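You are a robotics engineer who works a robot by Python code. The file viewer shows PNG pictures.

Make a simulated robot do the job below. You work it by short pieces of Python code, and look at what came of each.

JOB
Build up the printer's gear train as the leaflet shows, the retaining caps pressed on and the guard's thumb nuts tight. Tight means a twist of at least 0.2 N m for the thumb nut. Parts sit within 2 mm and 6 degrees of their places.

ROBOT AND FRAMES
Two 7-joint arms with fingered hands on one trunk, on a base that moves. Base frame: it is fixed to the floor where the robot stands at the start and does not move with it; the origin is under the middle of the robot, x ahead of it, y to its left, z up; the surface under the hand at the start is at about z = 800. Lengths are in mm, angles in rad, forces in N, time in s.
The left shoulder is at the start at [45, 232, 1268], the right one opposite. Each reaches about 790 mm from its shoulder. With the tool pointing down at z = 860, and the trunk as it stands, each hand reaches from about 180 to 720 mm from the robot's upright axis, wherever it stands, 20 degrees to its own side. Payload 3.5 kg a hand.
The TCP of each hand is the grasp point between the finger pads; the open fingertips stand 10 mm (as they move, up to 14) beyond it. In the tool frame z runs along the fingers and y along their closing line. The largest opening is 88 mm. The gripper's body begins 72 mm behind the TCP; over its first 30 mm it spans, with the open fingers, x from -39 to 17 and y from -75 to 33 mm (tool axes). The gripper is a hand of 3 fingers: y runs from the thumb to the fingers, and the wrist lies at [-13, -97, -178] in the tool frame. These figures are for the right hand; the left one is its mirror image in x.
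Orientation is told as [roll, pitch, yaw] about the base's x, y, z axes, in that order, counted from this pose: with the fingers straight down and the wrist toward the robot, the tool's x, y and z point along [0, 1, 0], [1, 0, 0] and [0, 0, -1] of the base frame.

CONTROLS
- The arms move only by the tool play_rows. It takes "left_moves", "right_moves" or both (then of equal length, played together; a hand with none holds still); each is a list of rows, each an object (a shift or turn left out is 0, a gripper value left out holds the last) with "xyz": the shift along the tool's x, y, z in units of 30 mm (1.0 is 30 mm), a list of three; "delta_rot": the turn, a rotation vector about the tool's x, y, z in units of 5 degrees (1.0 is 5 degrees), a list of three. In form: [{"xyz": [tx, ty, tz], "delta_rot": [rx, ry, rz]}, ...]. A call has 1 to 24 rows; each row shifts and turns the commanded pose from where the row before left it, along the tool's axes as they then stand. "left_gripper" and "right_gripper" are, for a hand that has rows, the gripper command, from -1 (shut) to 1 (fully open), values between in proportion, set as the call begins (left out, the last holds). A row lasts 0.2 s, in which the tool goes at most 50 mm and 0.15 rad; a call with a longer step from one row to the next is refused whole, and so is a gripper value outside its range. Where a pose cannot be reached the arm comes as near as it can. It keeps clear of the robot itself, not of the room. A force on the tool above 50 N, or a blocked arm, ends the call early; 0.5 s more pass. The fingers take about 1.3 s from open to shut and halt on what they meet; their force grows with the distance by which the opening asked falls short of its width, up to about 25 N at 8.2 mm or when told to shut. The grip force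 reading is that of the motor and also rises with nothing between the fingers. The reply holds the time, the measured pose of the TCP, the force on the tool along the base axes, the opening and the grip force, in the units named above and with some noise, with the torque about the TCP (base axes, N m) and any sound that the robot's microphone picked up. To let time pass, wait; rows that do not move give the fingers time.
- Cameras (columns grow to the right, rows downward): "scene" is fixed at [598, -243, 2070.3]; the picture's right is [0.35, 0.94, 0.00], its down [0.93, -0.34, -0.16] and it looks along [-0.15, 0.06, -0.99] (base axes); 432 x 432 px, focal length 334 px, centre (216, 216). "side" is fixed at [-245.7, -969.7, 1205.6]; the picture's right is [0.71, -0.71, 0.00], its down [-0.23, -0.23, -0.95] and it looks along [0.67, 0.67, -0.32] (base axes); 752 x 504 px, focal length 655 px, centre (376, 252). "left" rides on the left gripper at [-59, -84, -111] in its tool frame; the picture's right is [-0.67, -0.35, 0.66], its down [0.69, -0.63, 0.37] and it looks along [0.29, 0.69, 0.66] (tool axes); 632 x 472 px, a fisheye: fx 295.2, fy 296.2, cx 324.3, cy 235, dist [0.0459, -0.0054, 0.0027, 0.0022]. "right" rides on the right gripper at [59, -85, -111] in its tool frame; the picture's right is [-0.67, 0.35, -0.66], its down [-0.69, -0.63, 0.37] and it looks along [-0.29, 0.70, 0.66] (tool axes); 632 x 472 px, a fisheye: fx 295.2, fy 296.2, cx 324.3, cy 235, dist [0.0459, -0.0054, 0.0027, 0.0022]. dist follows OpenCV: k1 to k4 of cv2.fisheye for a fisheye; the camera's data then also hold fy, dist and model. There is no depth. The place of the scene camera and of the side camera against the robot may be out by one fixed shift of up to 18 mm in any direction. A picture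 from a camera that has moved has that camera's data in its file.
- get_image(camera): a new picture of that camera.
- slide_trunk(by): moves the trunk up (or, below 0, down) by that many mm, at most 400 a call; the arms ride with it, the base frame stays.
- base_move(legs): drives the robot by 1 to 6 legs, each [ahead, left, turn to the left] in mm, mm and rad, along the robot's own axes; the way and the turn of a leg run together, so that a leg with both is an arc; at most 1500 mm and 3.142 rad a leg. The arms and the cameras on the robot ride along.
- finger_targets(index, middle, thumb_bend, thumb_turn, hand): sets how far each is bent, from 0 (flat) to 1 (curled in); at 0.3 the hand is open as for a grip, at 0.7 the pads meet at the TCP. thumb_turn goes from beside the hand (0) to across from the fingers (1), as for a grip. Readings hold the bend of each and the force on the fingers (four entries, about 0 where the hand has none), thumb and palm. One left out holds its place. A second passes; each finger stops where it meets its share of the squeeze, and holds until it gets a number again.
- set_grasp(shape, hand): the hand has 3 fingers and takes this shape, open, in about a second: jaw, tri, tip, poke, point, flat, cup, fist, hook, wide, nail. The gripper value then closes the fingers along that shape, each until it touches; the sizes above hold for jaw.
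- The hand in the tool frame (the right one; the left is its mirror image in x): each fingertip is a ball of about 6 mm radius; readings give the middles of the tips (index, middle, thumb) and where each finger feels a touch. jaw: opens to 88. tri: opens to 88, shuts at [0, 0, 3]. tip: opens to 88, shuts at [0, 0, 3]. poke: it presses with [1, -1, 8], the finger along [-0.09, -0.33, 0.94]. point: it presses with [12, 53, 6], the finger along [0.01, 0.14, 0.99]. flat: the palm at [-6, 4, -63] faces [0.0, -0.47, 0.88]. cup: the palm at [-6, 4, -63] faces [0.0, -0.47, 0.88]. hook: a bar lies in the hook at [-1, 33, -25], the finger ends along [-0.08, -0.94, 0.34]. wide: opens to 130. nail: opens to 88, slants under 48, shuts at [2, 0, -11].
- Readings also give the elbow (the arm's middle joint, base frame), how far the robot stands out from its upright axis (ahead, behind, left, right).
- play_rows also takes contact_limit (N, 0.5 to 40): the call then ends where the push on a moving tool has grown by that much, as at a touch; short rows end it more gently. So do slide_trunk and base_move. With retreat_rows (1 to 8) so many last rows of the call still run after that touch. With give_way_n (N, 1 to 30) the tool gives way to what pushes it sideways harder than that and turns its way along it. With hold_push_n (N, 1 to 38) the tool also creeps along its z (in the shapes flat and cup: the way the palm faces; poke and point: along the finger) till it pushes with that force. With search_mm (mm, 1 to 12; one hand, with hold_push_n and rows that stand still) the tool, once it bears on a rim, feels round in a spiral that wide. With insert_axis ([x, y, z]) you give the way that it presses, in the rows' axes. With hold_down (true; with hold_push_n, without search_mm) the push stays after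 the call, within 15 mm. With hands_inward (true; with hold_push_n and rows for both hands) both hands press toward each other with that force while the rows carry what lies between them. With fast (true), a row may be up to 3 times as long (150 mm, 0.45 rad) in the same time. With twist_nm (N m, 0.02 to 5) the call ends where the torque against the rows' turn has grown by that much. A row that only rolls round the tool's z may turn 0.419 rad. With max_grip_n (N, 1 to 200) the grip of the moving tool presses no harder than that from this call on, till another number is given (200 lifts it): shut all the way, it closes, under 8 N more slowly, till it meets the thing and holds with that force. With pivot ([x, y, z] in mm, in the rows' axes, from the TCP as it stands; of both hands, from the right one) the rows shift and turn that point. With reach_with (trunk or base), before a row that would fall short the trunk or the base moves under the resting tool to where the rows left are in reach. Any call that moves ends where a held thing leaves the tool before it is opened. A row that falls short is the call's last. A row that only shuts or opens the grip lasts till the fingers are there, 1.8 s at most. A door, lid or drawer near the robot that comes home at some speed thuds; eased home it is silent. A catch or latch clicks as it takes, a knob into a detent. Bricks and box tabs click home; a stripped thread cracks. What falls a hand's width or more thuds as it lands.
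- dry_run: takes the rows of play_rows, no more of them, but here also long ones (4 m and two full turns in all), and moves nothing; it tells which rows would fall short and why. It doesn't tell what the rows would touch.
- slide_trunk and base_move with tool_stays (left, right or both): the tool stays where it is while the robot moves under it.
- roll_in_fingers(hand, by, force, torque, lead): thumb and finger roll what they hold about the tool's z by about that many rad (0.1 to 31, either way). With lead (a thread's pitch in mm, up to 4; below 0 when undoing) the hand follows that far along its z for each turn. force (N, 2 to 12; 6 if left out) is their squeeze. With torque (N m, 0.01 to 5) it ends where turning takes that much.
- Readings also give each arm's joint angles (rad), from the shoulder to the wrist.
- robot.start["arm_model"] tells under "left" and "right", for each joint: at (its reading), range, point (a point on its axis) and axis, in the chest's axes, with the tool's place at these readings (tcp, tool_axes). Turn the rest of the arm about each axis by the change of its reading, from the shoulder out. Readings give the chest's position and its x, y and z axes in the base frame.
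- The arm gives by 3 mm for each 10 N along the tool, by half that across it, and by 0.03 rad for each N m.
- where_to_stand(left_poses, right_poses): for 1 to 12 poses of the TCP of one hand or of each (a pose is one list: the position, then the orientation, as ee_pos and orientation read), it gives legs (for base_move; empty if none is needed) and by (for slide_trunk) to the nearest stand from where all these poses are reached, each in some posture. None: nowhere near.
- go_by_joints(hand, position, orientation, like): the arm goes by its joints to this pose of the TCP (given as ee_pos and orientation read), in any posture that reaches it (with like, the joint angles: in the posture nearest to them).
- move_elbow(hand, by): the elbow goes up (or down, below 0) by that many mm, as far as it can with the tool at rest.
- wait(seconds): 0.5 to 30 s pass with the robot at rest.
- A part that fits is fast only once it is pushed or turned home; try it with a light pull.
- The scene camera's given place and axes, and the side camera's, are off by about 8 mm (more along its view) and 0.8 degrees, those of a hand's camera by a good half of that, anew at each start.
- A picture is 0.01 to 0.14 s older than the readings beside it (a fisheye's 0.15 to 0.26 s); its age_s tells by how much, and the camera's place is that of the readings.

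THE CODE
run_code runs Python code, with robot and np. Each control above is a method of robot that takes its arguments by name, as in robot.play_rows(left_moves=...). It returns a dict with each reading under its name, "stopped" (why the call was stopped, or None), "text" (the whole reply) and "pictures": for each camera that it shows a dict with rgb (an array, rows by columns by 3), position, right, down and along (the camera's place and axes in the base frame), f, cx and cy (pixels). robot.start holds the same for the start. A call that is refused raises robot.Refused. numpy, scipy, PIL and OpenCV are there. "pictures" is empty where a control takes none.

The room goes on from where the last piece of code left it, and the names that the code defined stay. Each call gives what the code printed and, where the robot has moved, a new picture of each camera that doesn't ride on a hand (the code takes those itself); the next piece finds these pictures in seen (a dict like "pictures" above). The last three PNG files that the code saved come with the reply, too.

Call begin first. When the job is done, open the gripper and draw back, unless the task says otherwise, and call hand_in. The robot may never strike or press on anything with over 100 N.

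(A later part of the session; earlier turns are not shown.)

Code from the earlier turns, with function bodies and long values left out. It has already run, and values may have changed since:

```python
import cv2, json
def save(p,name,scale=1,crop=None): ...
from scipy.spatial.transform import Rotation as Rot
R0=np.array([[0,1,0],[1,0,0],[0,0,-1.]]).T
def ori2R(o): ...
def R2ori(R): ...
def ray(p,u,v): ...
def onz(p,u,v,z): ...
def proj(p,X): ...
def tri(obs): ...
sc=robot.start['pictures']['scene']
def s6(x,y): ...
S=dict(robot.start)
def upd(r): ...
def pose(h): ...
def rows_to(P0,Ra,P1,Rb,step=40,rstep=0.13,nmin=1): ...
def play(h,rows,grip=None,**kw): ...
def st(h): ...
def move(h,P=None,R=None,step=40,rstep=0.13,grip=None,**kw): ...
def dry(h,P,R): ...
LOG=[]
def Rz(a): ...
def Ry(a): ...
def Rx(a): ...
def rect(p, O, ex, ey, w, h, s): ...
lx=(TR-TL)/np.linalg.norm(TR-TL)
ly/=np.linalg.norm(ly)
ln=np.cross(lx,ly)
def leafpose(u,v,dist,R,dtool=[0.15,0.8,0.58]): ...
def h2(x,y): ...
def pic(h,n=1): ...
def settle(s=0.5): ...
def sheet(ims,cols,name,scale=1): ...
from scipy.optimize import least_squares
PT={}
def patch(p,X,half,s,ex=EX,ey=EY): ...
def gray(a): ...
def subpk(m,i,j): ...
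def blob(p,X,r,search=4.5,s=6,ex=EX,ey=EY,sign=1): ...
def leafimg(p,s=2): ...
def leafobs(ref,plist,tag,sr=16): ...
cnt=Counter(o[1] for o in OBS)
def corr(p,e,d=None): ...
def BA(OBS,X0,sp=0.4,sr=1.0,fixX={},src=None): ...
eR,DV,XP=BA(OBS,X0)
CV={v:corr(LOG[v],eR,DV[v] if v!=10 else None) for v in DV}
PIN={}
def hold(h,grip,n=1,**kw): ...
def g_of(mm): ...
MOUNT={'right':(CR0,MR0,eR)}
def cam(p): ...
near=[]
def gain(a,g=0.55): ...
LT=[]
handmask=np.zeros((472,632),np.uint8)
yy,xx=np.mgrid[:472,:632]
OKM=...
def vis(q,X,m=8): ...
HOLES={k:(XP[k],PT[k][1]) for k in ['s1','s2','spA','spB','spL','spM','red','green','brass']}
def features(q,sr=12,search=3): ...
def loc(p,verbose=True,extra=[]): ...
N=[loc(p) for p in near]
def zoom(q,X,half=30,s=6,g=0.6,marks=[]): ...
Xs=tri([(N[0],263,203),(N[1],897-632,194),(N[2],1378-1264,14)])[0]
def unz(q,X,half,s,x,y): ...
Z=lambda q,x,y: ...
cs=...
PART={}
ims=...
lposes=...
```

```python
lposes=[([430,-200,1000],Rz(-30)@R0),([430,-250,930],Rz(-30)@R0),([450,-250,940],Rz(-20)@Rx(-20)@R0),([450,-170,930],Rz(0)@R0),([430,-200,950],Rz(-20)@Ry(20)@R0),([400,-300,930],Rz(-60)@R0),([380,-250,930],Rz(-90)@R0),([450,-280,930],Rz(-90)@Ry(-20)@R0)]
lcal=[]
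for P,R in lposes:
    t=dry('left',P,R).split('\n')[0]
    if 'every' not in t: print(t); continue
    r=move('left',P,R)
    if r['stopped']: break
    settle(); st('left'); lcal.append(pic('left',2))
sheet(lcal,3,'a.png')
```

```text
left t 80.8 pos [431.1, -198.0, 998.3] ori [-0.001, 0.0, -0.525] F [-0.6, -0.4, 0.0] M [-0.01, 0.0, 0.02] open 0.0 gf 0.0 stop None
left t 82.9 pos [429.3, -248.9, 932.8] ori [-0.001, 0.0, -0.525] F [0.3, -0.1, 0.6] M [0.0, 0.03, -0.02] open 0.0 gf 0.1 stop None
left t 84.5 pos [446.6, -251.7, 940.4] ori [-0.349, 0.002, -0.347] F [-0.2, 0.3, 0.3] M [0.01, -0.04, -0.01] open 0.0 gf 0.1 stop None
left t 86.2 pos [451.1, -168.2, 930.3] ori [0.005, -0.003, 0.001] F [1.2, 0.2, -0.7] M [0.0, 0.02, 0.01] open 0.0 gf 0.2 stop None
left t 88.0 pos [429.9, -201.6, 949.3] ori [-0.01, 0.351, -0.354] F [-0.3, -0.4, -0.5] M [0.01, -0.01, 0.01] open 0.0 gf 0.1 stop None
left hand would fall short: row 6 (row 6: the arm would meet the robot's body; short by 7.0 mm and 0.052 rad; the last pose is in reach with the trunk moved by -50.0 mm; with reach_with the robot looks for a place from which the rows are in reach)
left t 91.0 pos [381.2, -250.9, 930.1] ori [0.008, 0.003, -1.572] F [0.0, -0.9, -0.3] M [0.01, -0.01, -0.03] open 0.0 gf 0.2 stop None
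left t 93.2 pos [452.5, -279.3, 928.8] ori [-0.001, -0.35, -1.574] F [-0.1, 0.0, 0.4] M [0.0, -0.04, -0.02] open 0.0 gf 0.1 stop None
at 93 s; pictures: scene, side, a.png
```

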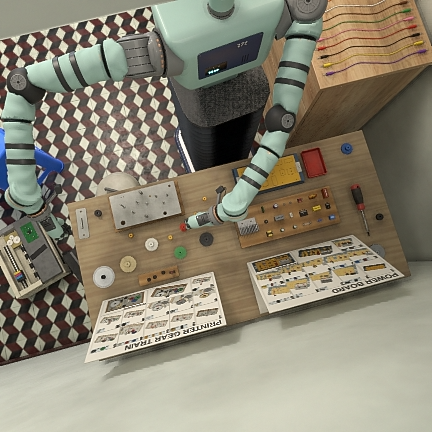

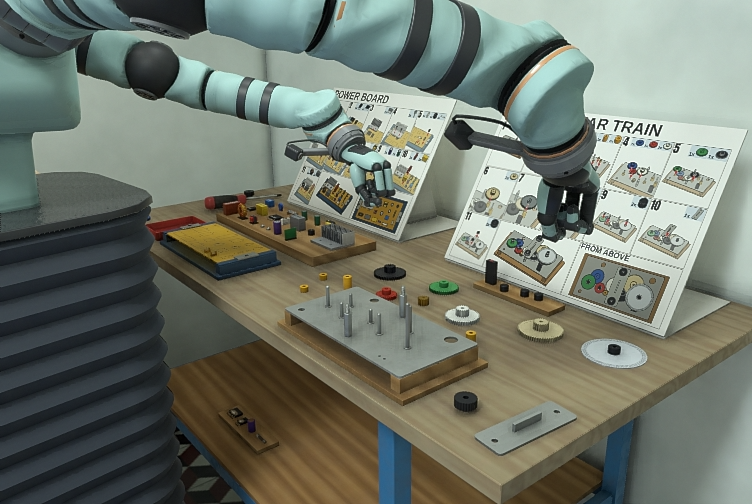

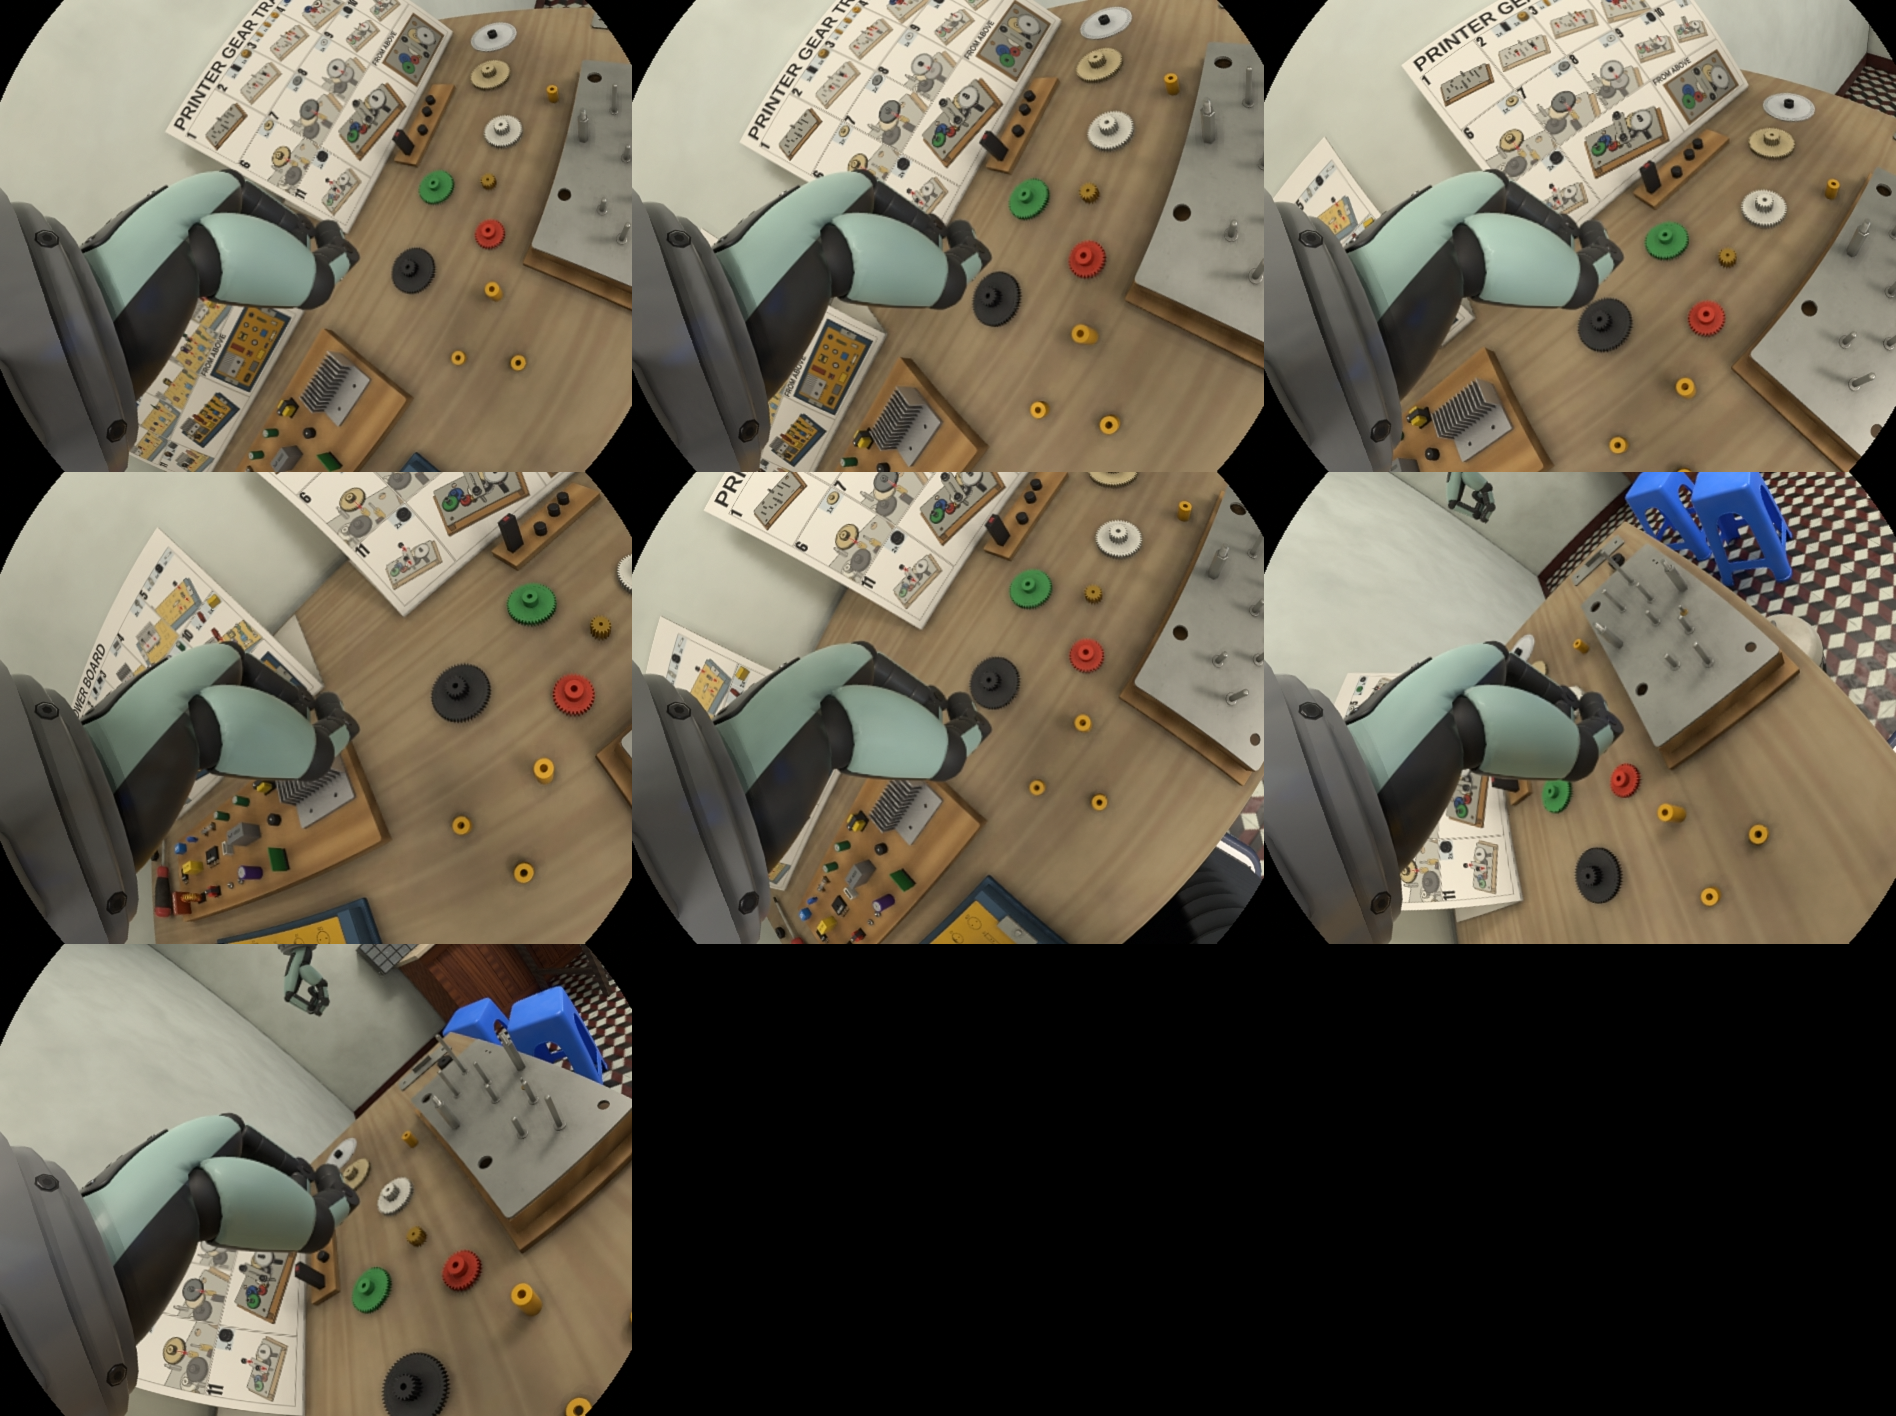

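```python
U,_,Vt=np.linalg.svd(np.mean([q['R'].T@np.stack([q['right'],q['down'],q['along']],1) for q in lcal],0)); ML0=U@Vt
CL0=np.mean([q['R'].T@(q['position']-q['P']) for q in lcal],0); print(CL0)
handmask=np.zeros((472,632),np.uint8)
cv2.fillPoly(handmask,[np.array([(368,310),(368,240),(340,205),(240,162),(100,200),(0,190),(0,472),(140,472),(200,310),(260,350),(340,350)])],1)
OKM['left']=((handmask==0)&(np.hypot(xx-324.3,yy-235)<325))
eL=np.zeros(6)
for it in range(3):
    MOUNT['left']=(CL0,ML0,eL); O=[];FX={}
    for p in lcal:
        for k,X,uv,w in features(cam(p),sr=24 if it==0 else 12,search=6 if it==0 else 3): O.append((p['id'],k,uv,w)); FX[k]=X
    MOUNT['left']=(CL0,ML0,np.zeros(6))
    print(len(O)); eL,DL,_=BA(O,{},fixX=FX,src=cam)
MOUNT['left']=(CL0,ML0,eL)
print(DL)
NL=[loc(p) for p in lcal]
# side camera
sdp=pic('side',6)
so={'hA':((484,418),XP['hA']),'hB':((703,391),XP['hB']),'hC':((932,509),XP['hC']),'s1':((718,558),XP['s1']),'s2':((733,566),XP['s2']),'spA':((492,348),XP['spA']),'spB':((549,313),XP['spB']),'spL':((623,318),XP['spL']),'spM':((994,488),XP['spM']),'nut':((977,682),PART['nut']),'white':((968,411),PART['white']),'red':((740,356),XP['red']),'green':((911,335),XP['green']),'black':((750,286),PART['black']),'pg':((804,401),PIN['grey']),'pF':((790,351),PIN['postF']),'pN':((622,403),PIN['postN']),'pgr':((563,349),PIN['green'])}
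Us=np.array([((v[0][0]+.5)/3-.5+140,(v[0][1]+.5)/3-.5+170) for v in so.values()]); Xw=np.array([v[1] for v in so.values()])
s=least_squares(lambda d: np.concatenate([((proj(corr(sdp,np.zeros(6),d),Xw)-Us)/0.3).ravel(),d/15]),np.zeros(6),loss='soft_l1'); dS=s.x; print(dS,(s.fun[:-6]*0.3).reshape(-1,2).T)
def side(n=4): return corr(pic('side',n),np.zeros(6),dS)
```

```text
[ -57.86  -84.28 -111.72]
246
e [-2.67  2.5   3.05 -2.31  2.63 -5.55] sd [0.23 0.22 0.19 0.51 0.54 0.44] rms px 0.120456435475675 med 0.07385616917900961
D std [0.7  0.43 0.43 0.42 0.66 0.58]
242
e [-2.7   2.46  3.05 -2.42  2.75 -5.53] sd [0.23 0.22 0.19 0.52 0.54 0.44] rms px 0.11386254548139398 med 0.0715783768770919
D std [0.71 0.42 0.43 0.43 0.67 0.59]
242
e [-2.7   2.46  3.05 -2.42  2.75 -5.53] sd [0.23 0.22 0.19 0.52 0.54 0.44] rms px 0.11400097335852243 med 0.07193955901236393
D std [0.71 0.42 0.43 0.43 0.67 0.59]
{30: array([-0.92,  0.03, -0.19, -0.31, -0.31, -0.6 ]), 31: array([-0.63,  0.58, -0.06,  0.02, -0.99, -0.62]), 32: array([ 0.54,  0.07,  0.26, -0.02, -0.81, -0.35]), 33: array([0.62, 1.05, 0.41, 0.06, 0.51, 0.18]), 34: array([ 0.11,  0.61, -0.1 ,  0.7 , -0.11,  0.92]), 35: array([-0.45,  0.01, -0.92,  1.04,  0.95, -0.24]), 36: array([-1.43, -0.24,  0.44,  0.23,  0.49,  0.79])}
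loc n 64 ['spA', 'spB', 'spL', 'spM', 'red', 'green', 'brass'] d [-0.99  0.05 -0.28 -0.39 -0.56 -0.59] med px 0.06
loc n 59 ['spA', 'spB', 'spL', 'spM', 'red', 'green', 'brass'] d [-0.66  0.62 -0.14 -0.07 -1.19 -0.67] med px 0.07
loc n 57 ['spB', 'spL', 'spM', 'red', 'green', 'brass'] d [ 0.55  0.08  0.27 -0.01 -0.76 -0.4 ] med px 0.07
loc n 19 ['spA', 'spB', 'spL', 'red', 'green', 'brass'] d [ 0.71  1.11  0.49 -0.11  0.95  0.1 ] med px 0.06
loc n 25 ['spA', 'spB', 'spL', 'spM', 'red', 'green', 'brass'] d [ 0.1   0.62 -0.11  0.68 -0.15  0.92] med px 0.08
loc n 7 ['s1', 'spA', 'spB', 'spL'] d [-0.45 -0.02 -0.93  1.06  0.97 -0.14] med px 0.15
loc n 11 ['spL', 'red', 'green', 'brass'] d [-1.5  -0.34  0.5   0.64  0.4   1.05] med px 0.07
[-5.03 -4.39 -5.02  7.08 12.75  1.31] [[ 0.4  -0.11  0.04  0.32  0.07  0.3   0.35 -0.17 -0.14  0.45 -0.16 -0.38 -0.02  0.08 -0.5  -0.11 -0.21 -0.05]
 [ 0.23  0.07  0.21 -0.2  -0.12  0.05 -0.21  0.16  0.2   0.6   1.16 -0.25 -0.54  0.17 -0.18 -0.61 -0.28  0.04]]
at 93 s; pictures: none, as the robot has not moved
```

```python
move('left',[430,-150,1050],Rz(-30)@R0)
print(dry('left',[400,250,1050],Rz(20)@R0))
move('left',[400,250,1050],Rz(20)@R0); settle(); st('left'); print(S['left_elbow'],S['left_joint angles'],S['stands out'])
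pl1=pic('left',2); save(pl1,'a.png',2)
```

```text
every row is in reach
left fingertips at the last pose, as now bent (base frame): [[395.0, 246.0, 1100.0], [389.0, 257.0, 1099.0], [417.0, 241.0, 1067.0]]
left t 99.6 pos [393.9, 249.6, 1048.9] ori [0.001, 0.004, 0.348] F [-1.0, -0.8, -0.3] M [-0.03, 0.01, -0.02] open 0.0 gf 0.0 stop None
[208.1, 465.6, 1366.8] [1.85, 1.391, -1.976, 2.443, 1.299, -1.464, 2.388] [430.0, 230.0, 538.0, 728.0]
at 100 s; pictures: scene, side, a.png
```

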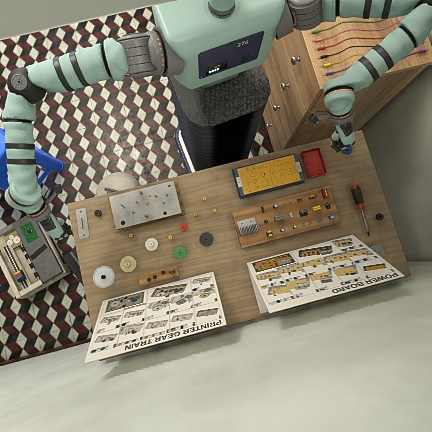

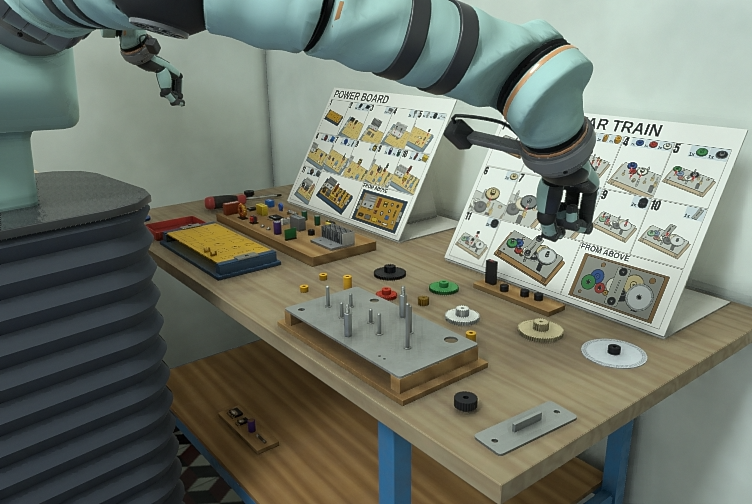

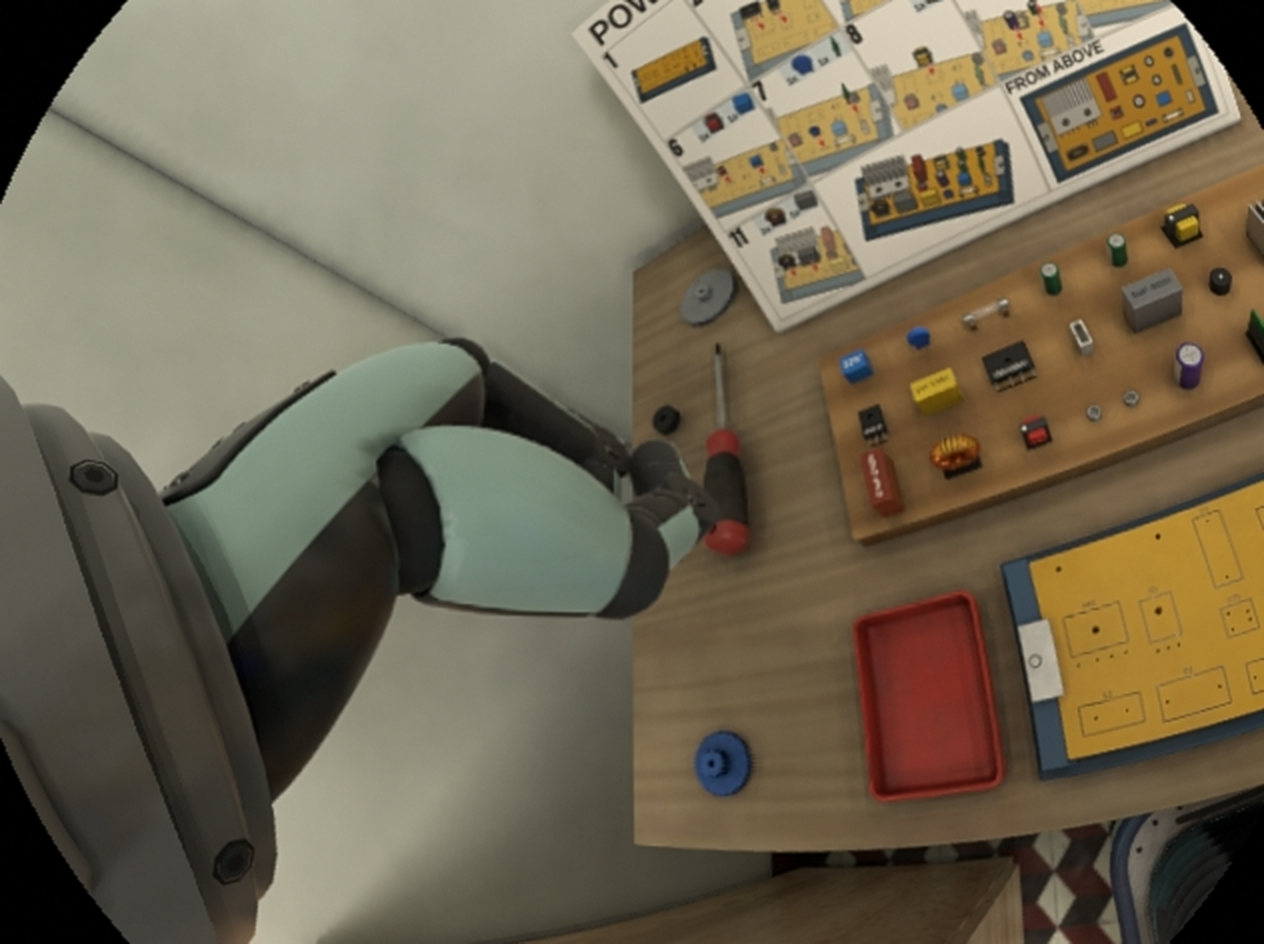

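```python
q=cam(pl1); sq=corr(sdp,np.zeros(6),dS)
for k,a,z in [('grey',(702,290),814),('nut2',(667,416),812),('blue',(714,764),816),('leafBL',(778,332),812),('tblFL',(634,270),800),('tblNL',(634,845),800),('sdtip',(718,346),805)]: print(k,onz(q,*h2(*a),z))
# scene camera correction
def s6b(x,y): return (220+(x+.5)/6-.5,120+(y+.5)/6-.5)
def s6a(x,y): return (60+(x+.5)/6-.5,160+(y+.5)/6-.5)
so=[(s6a(655,155),XP['hA']),(s6a(630,318),XP['hB']),(s6a(377,376),XP['hC']),(s6a(425,453),XP['spM']),(s6a(867,232),XP['spA']),(s6a(927,303),XP['spB']),(s6a(722,555),XP['green']),(s6a(407,624),PART['beige']),(s6a(261,702),PART['disc']),(s6a(228,318),PART['nut']),(s6a(674,672),Xs),(s6b(768,165),onz(q,*h2(714,764),816)),(s6b(960,580),onz(q,*h2(667,416),812))]
Us=np.array([a for a,b in so]);Xw=np.array([b for a,b in so])
s=least_squares(lambda d: np.concatenate([((proj(corr(sc,np.zeros(6),d),Xw)-Us)/0.3).ravel(),d/15]),np.zeros(6),loss='soft_l1'); dC=s.x; print(dC,(s.fun[:-6]*0.3).reshape(-1,2).T)
scq=corr(sc,np.zeros(6),dC)
print('leaf2 TL',tri([(q,*h2(573,35)),(scq,*s6b(1104,936)),(sq,335,88)]))
print('leaf2 BL',tri([(q,*h2(778,332)),(scq,*s6b(795,688))]))
def vline(obs):
    A=[];b=[]
    for c,u,v in obs:
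        d=ray(c,u,v); n=np.array([-d[1],d[0]]); n/=np.linalg.norm(n); A.append(n); b.append(n@c['position'][:2])
    return np.linalg.lstsq(np.array(A),np.array(b),rcond=None)[0]
print('wall corner',vline([(q,*h2(60,113)),(q,*h2(440,336)),(sq,266,60),(scq,*s6b(1180,850))]))
print('cab corner',vline([(scq,320,92),(scq,290,138),(q,*h2(1015,862)),(q,*h2(968,935))]))
print([onz(scq,320,92,z) for z in (900,1000,1100,1200)],[onz(scq,431,63,z) for z in (900,1000,1100,1200)])
print('cab foot',onz(q,*h2(1018,860),0))
save(robot.get_image(camera='scene')['pictures']['scene'],'a.png',5,(230,0,432,290))
```

```text
grey [788.87 341.24 814.  ]
nut2 [668.33 406.55 812.  ]
blue [370.17 405.91 816.  ]
leafBL [685.06 282.44 812.  ]
tblFL [918.06 429.98 800.  ]
tblNL [319.47 499.39 800.  ]
sdtip [717.42 343.63 805.  ]
[  9.66  -2.17   1.93  -2.25 -15.61 -14.67] [[ 0.22  0.19  0.41  0.12  0.2  -0.02 -0.05 -0.23 -0.03 -0.2  -0.52 -0.15 -0.01]
 [-0.01  0.02  0.07  0.09 -0.   -0.12 -0.16  0.07 -0.09  0.1   0.07 -0.65  0.34]]
leaf2 TL (array([ 843.6 ,  267.31, 1063.81]), [array([ 0.3, -0.1]), array([0.1, 0.1]), array([-0.2, -0. ])])
leaf2 BL (array([692.35, 284.17, 804.43]), [array([ 0.4, -0.1]), array([ 0.2, -0. ])])
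wall corner [966.24 715.76]
cab corner [153.77 349.51]
[array([154.71, 354.7 , 900.  ]), array([ 193.35,  303.53, 1000.  ]), array([ 231.99,  252.35, 1100.  ]), array([ 270.63,  201.18, 1200.  ])] [array([199.67, 797.13, 900.  ]), array([ 234.47,  708.22, 1000.  ]), array([ 269.28,  619.3 , 1100.  ]), array([ 304.08,  530.38, 1200.  ])]
cab foot [142.39 360.66   0.  ]
at 100 s; pictures: a.png
```

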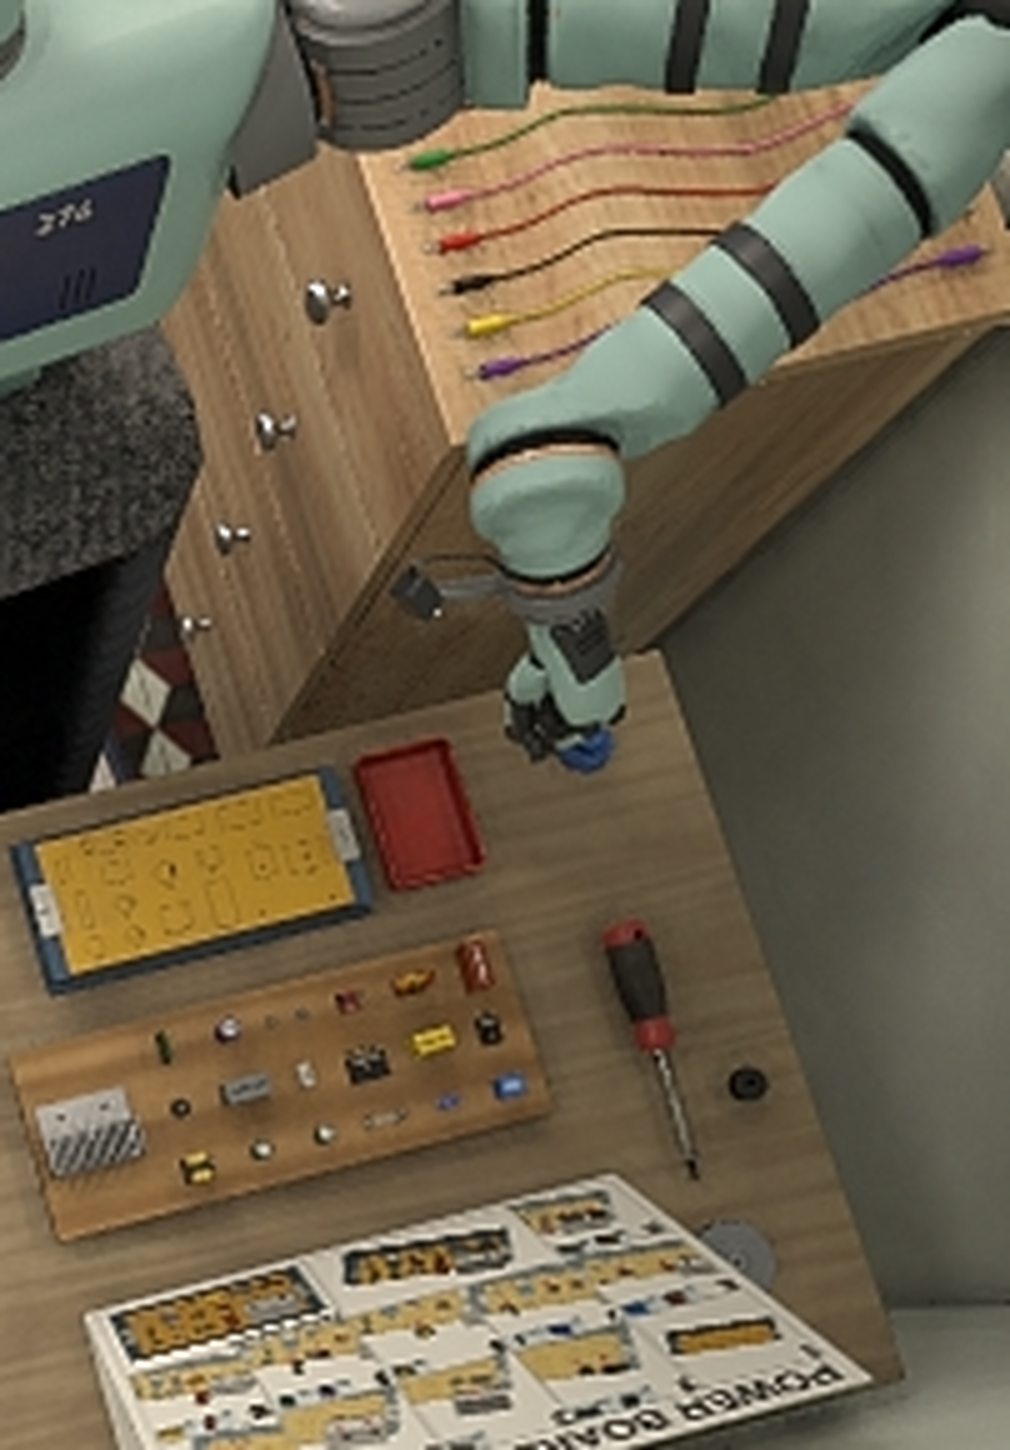

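```python
for yaw in (0,-20,20):
  for pit in (0,-15,-30):
    R=Rz(yaw)@Ry(pit)@R0
    print(yaw,pit,dry('left',[789,341,815],R).split('\n')[0][-330:])
    print('   ',robot.where_to_stand(left_poses=[[789,341,815,*R2ori(R)]])['text'].replace('\n',' '))
print(dry('left',[668,406,810],R0).split('\n')[0]); print(dry('left',[370,406,815],R0).split('\n')[0])
print(S['trunk travel left (down, up)'],S['chest position'],S['chest axes'])
```

```text
0 0 left hand would fall short: row 10, 11, 12 (row 10: the arm is stretched; short by 41.0 mm and 0.035 rad; the last pose is in reach with the trunk moved by -300.0 mm; with reach_with the robot looks for a place from which the rows are in reach)
    legs: [[75.0, 0.0, 0.0], [0.0, 0.0, -0.262]] by: -200.0
0 -15 left hand would fall short: row 10, 11, 12 (row 10: the arm is stretched; short by 18.0 mm and 0.017 rad; the last pose is in reach with the trunk moved by -200.0 mm; with reach_with the robot looks for a place from which the rows are in reach)
    legs: [[75.0, 0.0, 0.0]] by: -200.0
0 -30 left hand would fall short: row 10, 11, 12 (row 10: the arm is stretched; short by 5.0 mm and 0.0 rad; the last pose is in reach with the trunk moved by -200.0 mm; with reach_with the robot looks for a place from which the rows are in reach)
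    legs: [] by: -300.0
-20 0 left hand would fall short: row 9, 10, 11, 12 (row 9: the arm is stretched; short by 9.0 mm and 0.017 rad; the last pose is in reach with the trunk moved by -250.0 mm; with reach_with the robot looks for a place from which the rows are in reach)
    legs: [[75.0, 0.0, 0.0], [0.0, 0.0, -0.262]] by: -200.0
-20 -15 left hand would fall short: row 10, 11, 12 (row 10: joint 3 at its end (1 is at the shoulder); short by 30.0 mm and 0.052 rad; the last pose is in reach with the trunk moved by -250.0 mm; with reach_with the robot looks for a place from which the rows are in reach)
    legs: [[75.0, 0.0, 0.0], [0.0, 0.0, -0.262]] by: -200.0
-20 -30 left hand would fall short: row 10, 11, 12 (row 10: the arm is stretched; short by 20.0 mm and 0.035 rad; the last pose is in reach with the trunk moved by -250.0 mm; with reach_with the robot looks for a place from which the rows are in reach)
    legs: [[75.0, 75.0, 0.0]] by: -200.0
20 0 left hand would fall short: row 10, 11, 12 (row 10: the arm is stretched; short by 40.0 mm and 0.0 rad; the last pose is in reach with the trunk moved by -300.0 mm; with reach_with the robot looks for a place from which the rows are in reach)
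    legs: [[75.0, 0.0, 0.0], [0.0, 0.0, -0.262]] by: -200.0
20 -15 left hand would fall short: row 10, 11, 12 (row 10: the arm is stretched; short by 17.0 mm and 0.017 rad; the last pose is in reach with the trunk moved by -200.0 mm; with reach_with the robot looks for a place from which the rows are in reach)
    legs: [[75.0, 0.0, 0.0]] by: -200.0
20 -30 left hand would fall short: row 10, 11, 12 (row 10: the arm is stretched; short by 4.0 mm and 0.0 rad; the last pose is in reach with the trunk moved by -200.0 mm; with reach_with the robot looks for a place from which the rows are in reach)
    legs: [] by: -300.0
left hand would fall short: row 10 (row 10: the arm is stretched; short by 28.0 mm and 0.017 rad; the last pose is in reach with the trunk moved by -150.0 mm; with reach_with the robot looks for a place from which the rows are in reach)
every row is in reach
[-318.0, 136.0] [-14.1, -0.4, 1244.5] [[0.9987, 0.0001, -0.051], [-0.0001, 1.0, 0.0009], [0.051, -0.0009, 0.9987]]
at 100 s; pictures: scene, side
```

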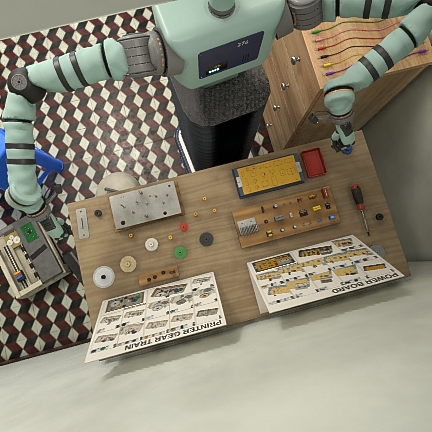

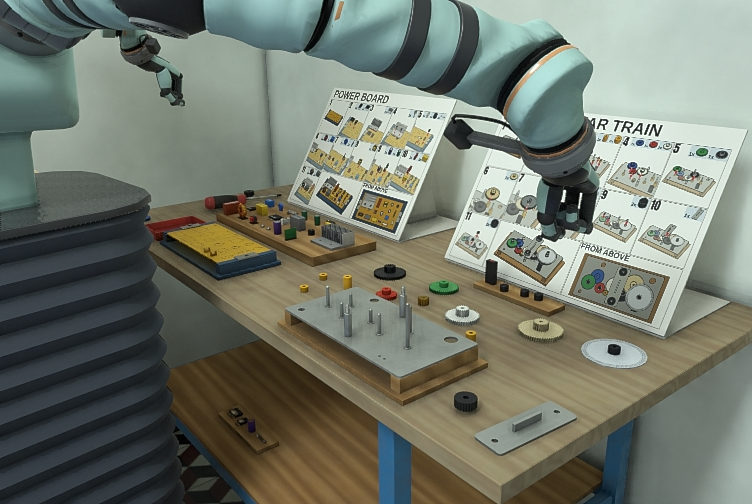

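```python
move('right',[250,-520,970],Rz(-48)@R0); settle()
ims=[]
def toolview(c,h,s=5,yr=60,z0=-110,z1=30,axis='y',x0=0):
    P,R=pose(h); ex=R[:,1] if axis=='y' else R[:,0]; en=R[:,0] if axis=='y' else R[:,1]
    im=gain(rect(c,P+x0*en-yr*ex+z0*R[:,2],ex,R[:,2],2*yr,z1-z0,s),0.7).copy()
    for a in range(-yr,yr+1,10):
        x=int((a+yr)*s); 
        if x<im.shape[1]: im[:,x]=im[:,x]*0.6+np.array([100,0,0] if a else [0,100,0])
    for a in range(z0,z1,10):
        y=int((a-z0)*s); im[y]=im[y]*0.6+np.array([100,0,0] if a else [0,100,0])
    return im
for sh in ['tri','tip']:
    upd(robot.set_grasp(shape=sh,hand='right'))
    for o in (28,16,8):
        hold('right',g_of(o),3); settle(); print(sh,o,S['right_opening'],S['right_fingertips'])
        ims.append(toolview(side(3),'right'))
sheet(ims,3,'a.png')
```

```text
tri 28 28.3 [[7.0, 19.6, 3.3], [-7.3, 20.0, 2.7], [0.6, -21.2, 3.3]]
tri 16 15.7 [[6.9, 14.3, 2.9], [-7.2, 13.5, 4.7], [0.1, -15.0, 3.5]]
tri 8 8.3 [[6.1, 9.4, 3.7], [-6.3, 9.9, 4.4], [0.6, -9.9, 1.5]]
tip 28 27.6 [[0.3, 20.6, 3.5], [-7.8, -3.3, -39.6], [0.4, -20.9, 1.9]]
tip 16 12.9 [[0.8, 12.7, 4.0], [-7.8, -3.3, -39.6], [1.0, -15.0, 3.0]]
tip 8 6.6 [[0.5, 10.1, 2.9], [-8.2, -2.4, -39.8], [-0.3, -9.3, 2.3]]
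at 116 s; pictures: scene, side, a.png
```

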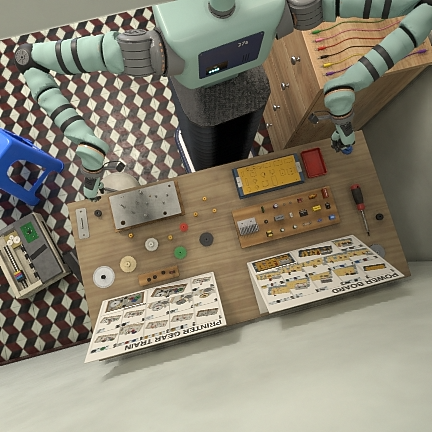

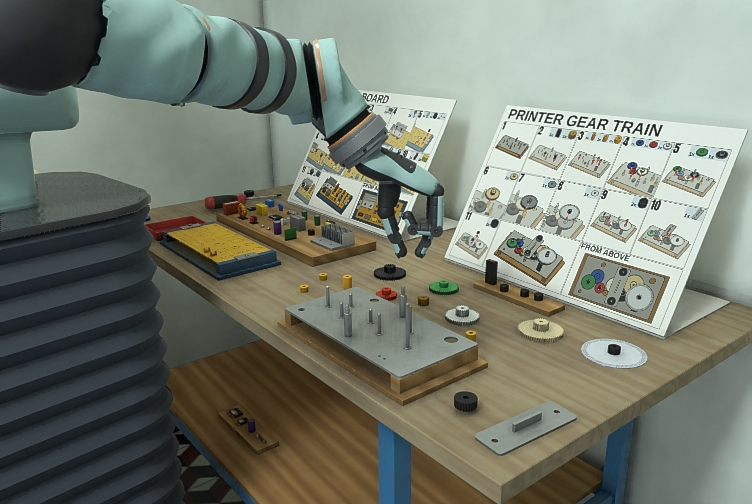

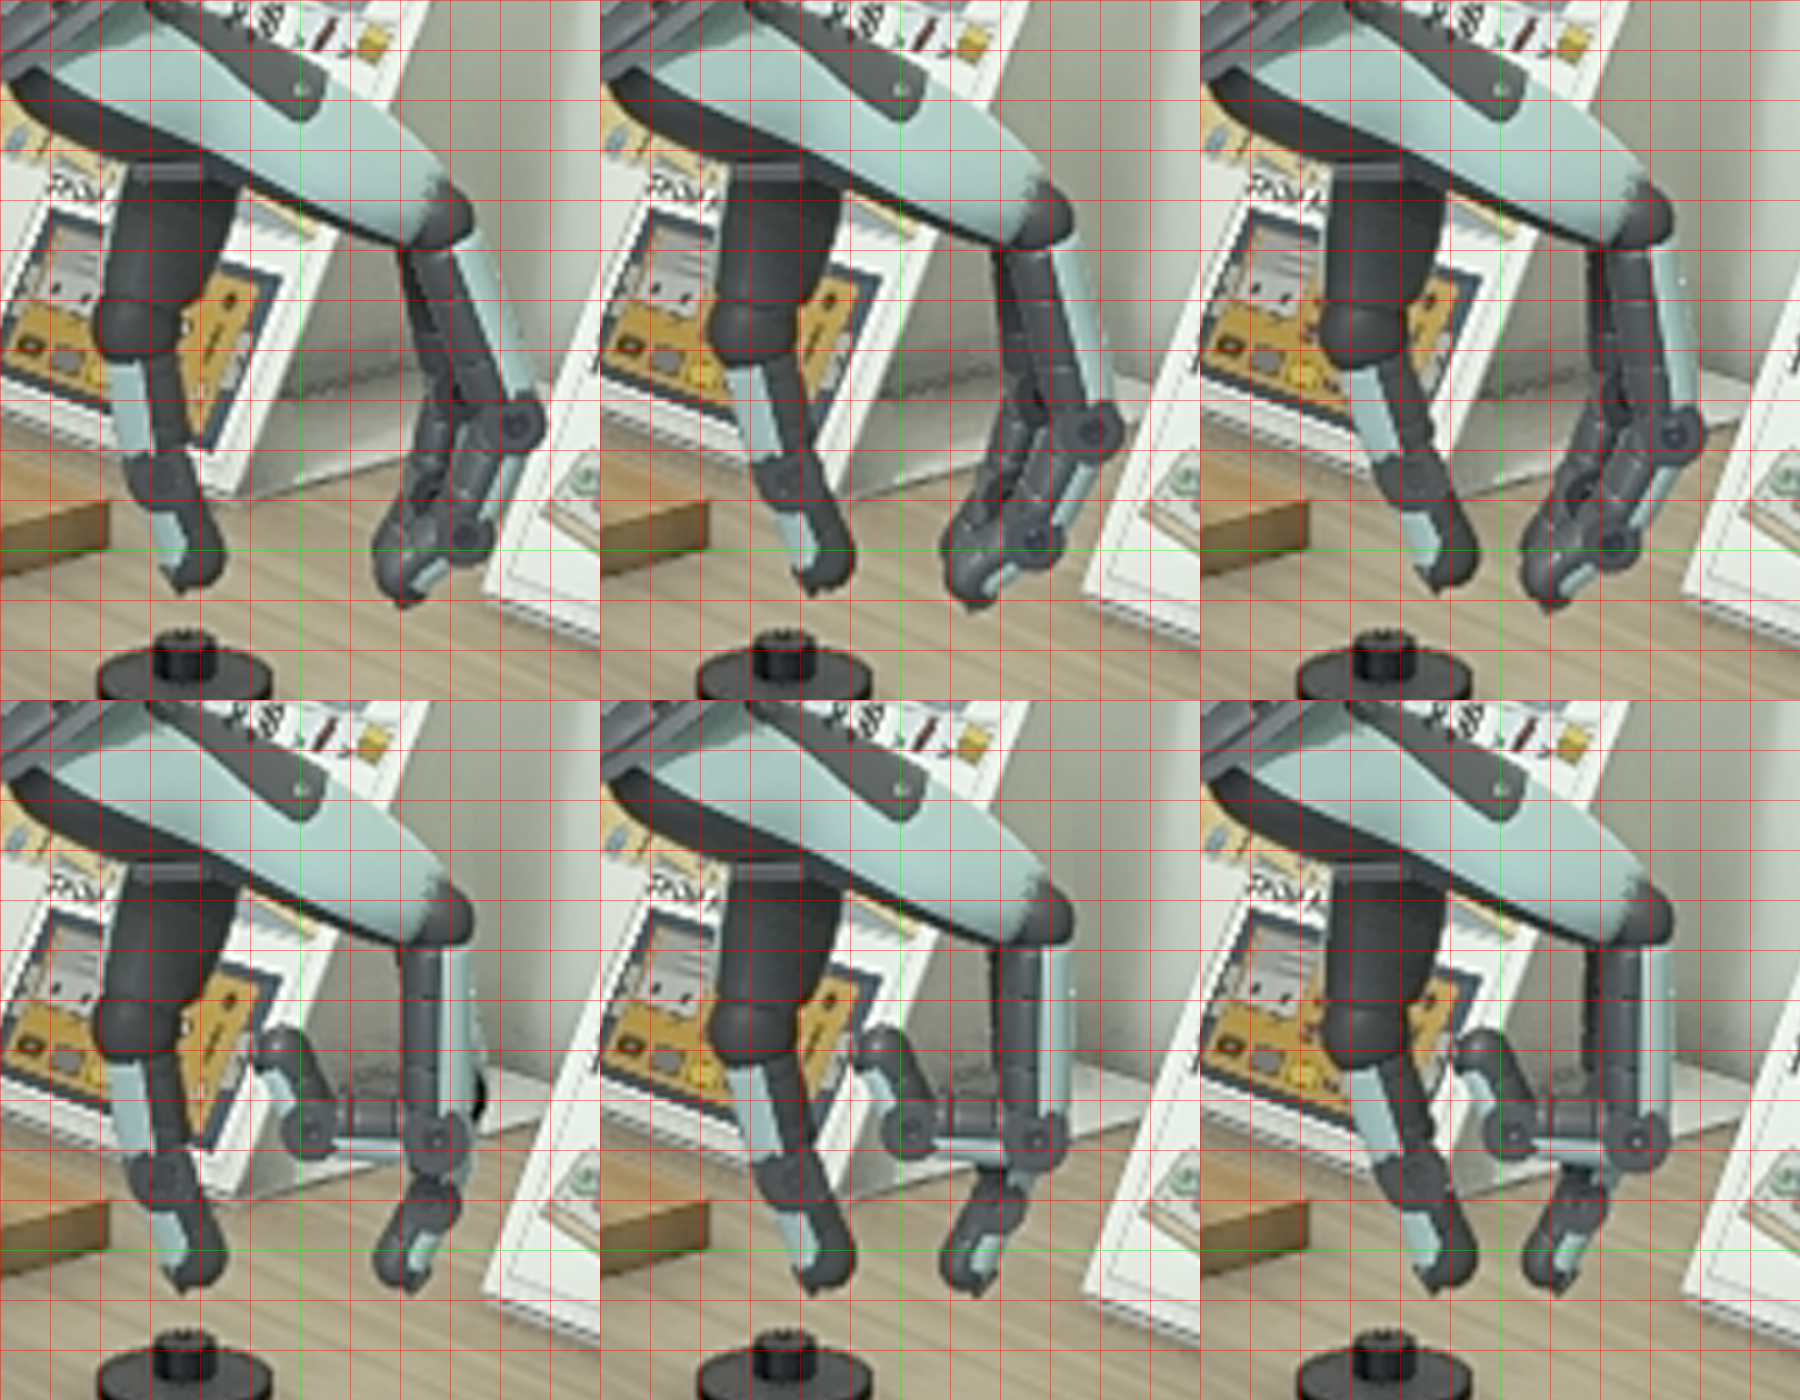

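```python
def tcpv(q):
    C0,M0,e=MOUNT[q['h']]; M=np.stack([q['right'],q['down'],q['along']],1)
    R=M@(M0@Rot.from_rotvec(e[3:]/1000).as_matrix()).T
    return q['position']-R@(C0+M0@e[:3]),R
def shift(h,d,dR=None,step=40,grip=None,nmin=1,**kw):
    P0,Ra=pose(h); Rb=Ra if dR is None else dR@Ra
    rows=rows_to(P0,Ra,P0+np.array(d,float),Rb,step,0.13,nmin)
    for i in range(0,len(rows),24):
        r=play(h,rows[i:i+24],grip,**kw)
        if r['stopped']: print('STOP',r['stopped']); break
    return r
def look(h='right',n=2,verbose=True):
    settle(); q=loc(pic(h,n),verbose); q['Pv'],q['Rv']=tcpv(q)
    if verbose: print('  tcp vis',q['Pv'],np.degrees(R2ori(q['Rv'])),'read',q['P'])
    return q
def goto(h,P,R,n=2,tol=0.5,rtol=0.4):
    r=move(h,P,R)
    if r['stopped']: return None
    for i in range(n+1):
        q=look(h,1,False); d=np.array(P)-q['Pv']; dR=R@q['Rv'].T; a=np.degrees(Rot.from_matrix(dR).as_rotvec())
        print('  err',d,a)
        if (np.linalg.norm(d)<tol and np.linalg.norm(a)<rtol) or i==n: break
        assert np.linalg.norm(d)<12
        shift(h,d,dR)
    return q
SENS=np.array([575.7,-401.2,846.6]); YAW=-6.4; RW=Rz(YAW)@R0
print(dry('right',[575.7,-401.2,836],RW))
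hold('right',g_of(22),2)
move('right',[450,-450,960],RW)
q=goto('right',SENS+[0,0,25],RW)
print(S['right_fingertips'],S['right_joint angles'])
save(q,'a.png',2)
```

```text
every row is in reach
right fingertips at the last pose, as now bent (base frame): [[586.0, -402.0, 831.0], [572.0, -410.0, 874.0], [566.0, -401.0, 831.0]]
  err [-4.03  1.44 -0.8 ] [-0.3   0.27  0.08]
  err [ 0.54 -0.5  -0.35] [0.14 0.02 0.1 ]
  err [ 0.54 -0.59 -0.35] [0.15 0.04 0.09]
[[-0.2, 17.3, 2.9], [-8.2, -2.4, -39.8], [0.8, -17.4, 2.0]] [0.593, 0.895, -0.541, 1.283, 1.028, -1.035, 0.754]
at 123 s; pictures: scene, side, a.png
```

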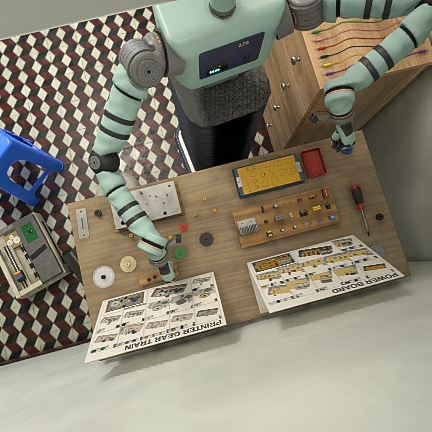

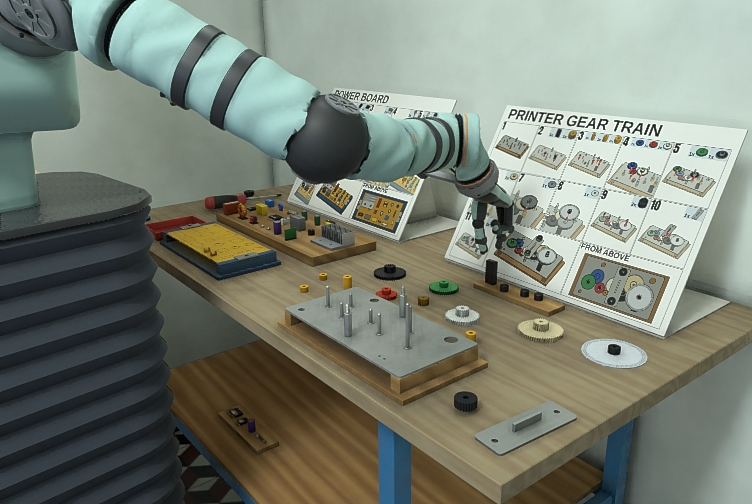

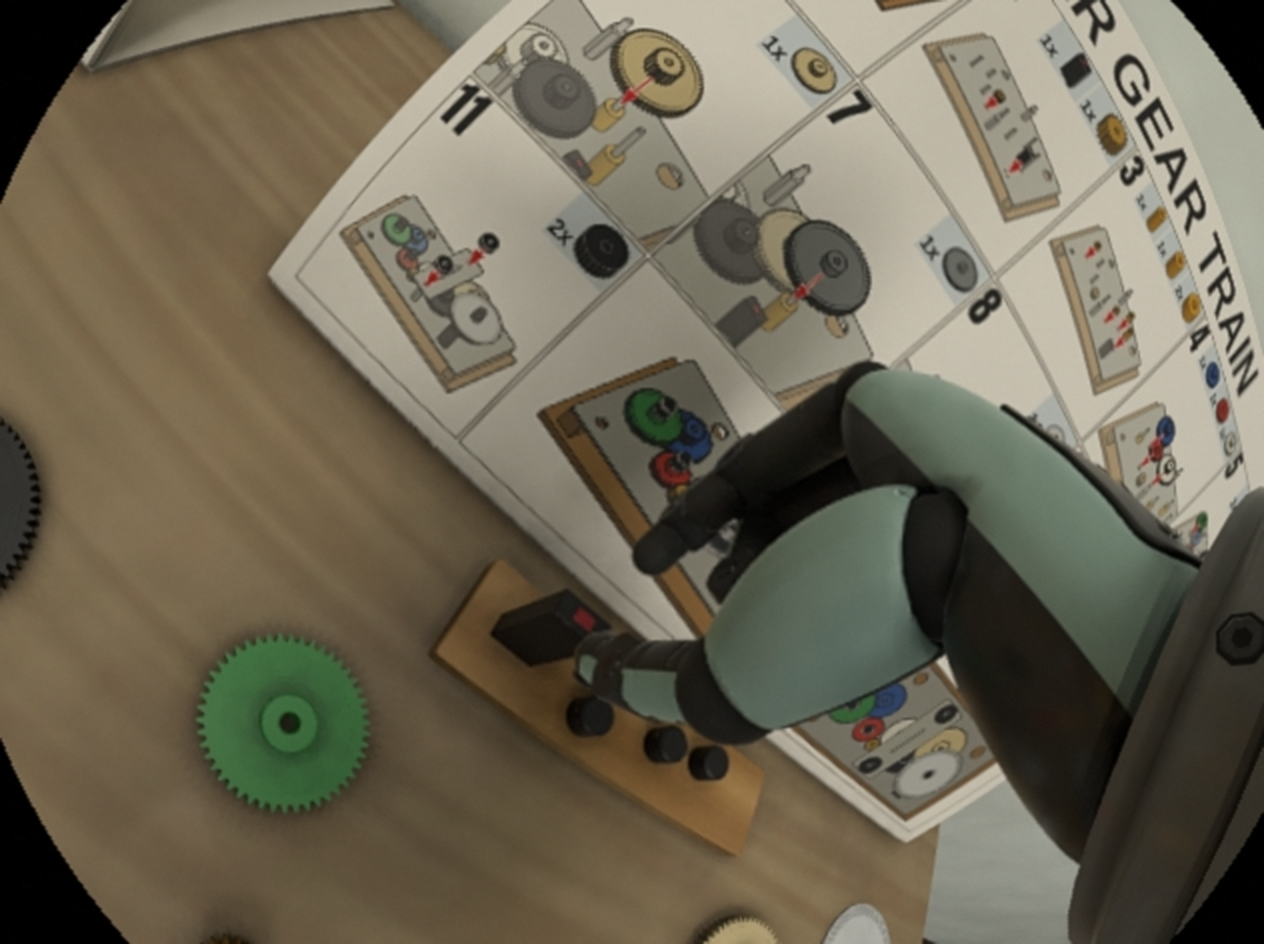

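```python
shift('right',[0,0,-35],step=8,contact_limit=4); st('right')
q=look()
def box(c,yaw,a,b,z0,z1,n=12):
    R=Rz(yaw); pts=[]
    cs=[np.array([sx*a/2,sy*b/2,0]) for sx,sy in((1,1),(1,-1),(-1,-1),(-1,1))]
    for i in range(4):
        for t in np.linspace(0,1,4,endpoint=False):
            for z in(z0,z1): pts.append(R@(cs[i]*(1-t)+cs[(i+1)%4]*t)+[c[0],c[1],z])
    return np.array(pts)
def tipsW(q): return q['Pv']+q['tips']@q['Rv'].T
s=side(2)
mk=[box(SENS,YAW,8,17.4,808.8,846.6),tipsW(q)]
sheet([zoom(q,q['Pv'],50,8,marks=mk),zoom(s,q['Pv'],50,8,marks=mk)],2,'a.png')
print(tipsW(q))
```

```text
right t 124.8 pos [574.0, -400.6, 836.5] ori [0.007, -0.002, -0.113] F [0.2, 0.2, -0.9] M [-0.04, -0.03, 0.01] open 20.3 gf 0.0 stop None
loc n 15 ['green'] d [ 0.36  0.44  0.49  0.52  0.82 -0.27] med px 0.06
  tcp vis [ 574.23 -400.17  837.34] [ 0.31 -0.06 -6.5 ] read [ 573.9 -400.7  836.6]
[[ 591.4  -402.31  834.46]
 [ 570.85 -408.25  877.1 ]
 [ 557.03 -397.39  835.33]]
at 125 s; pictures: scene, side, a.png
```

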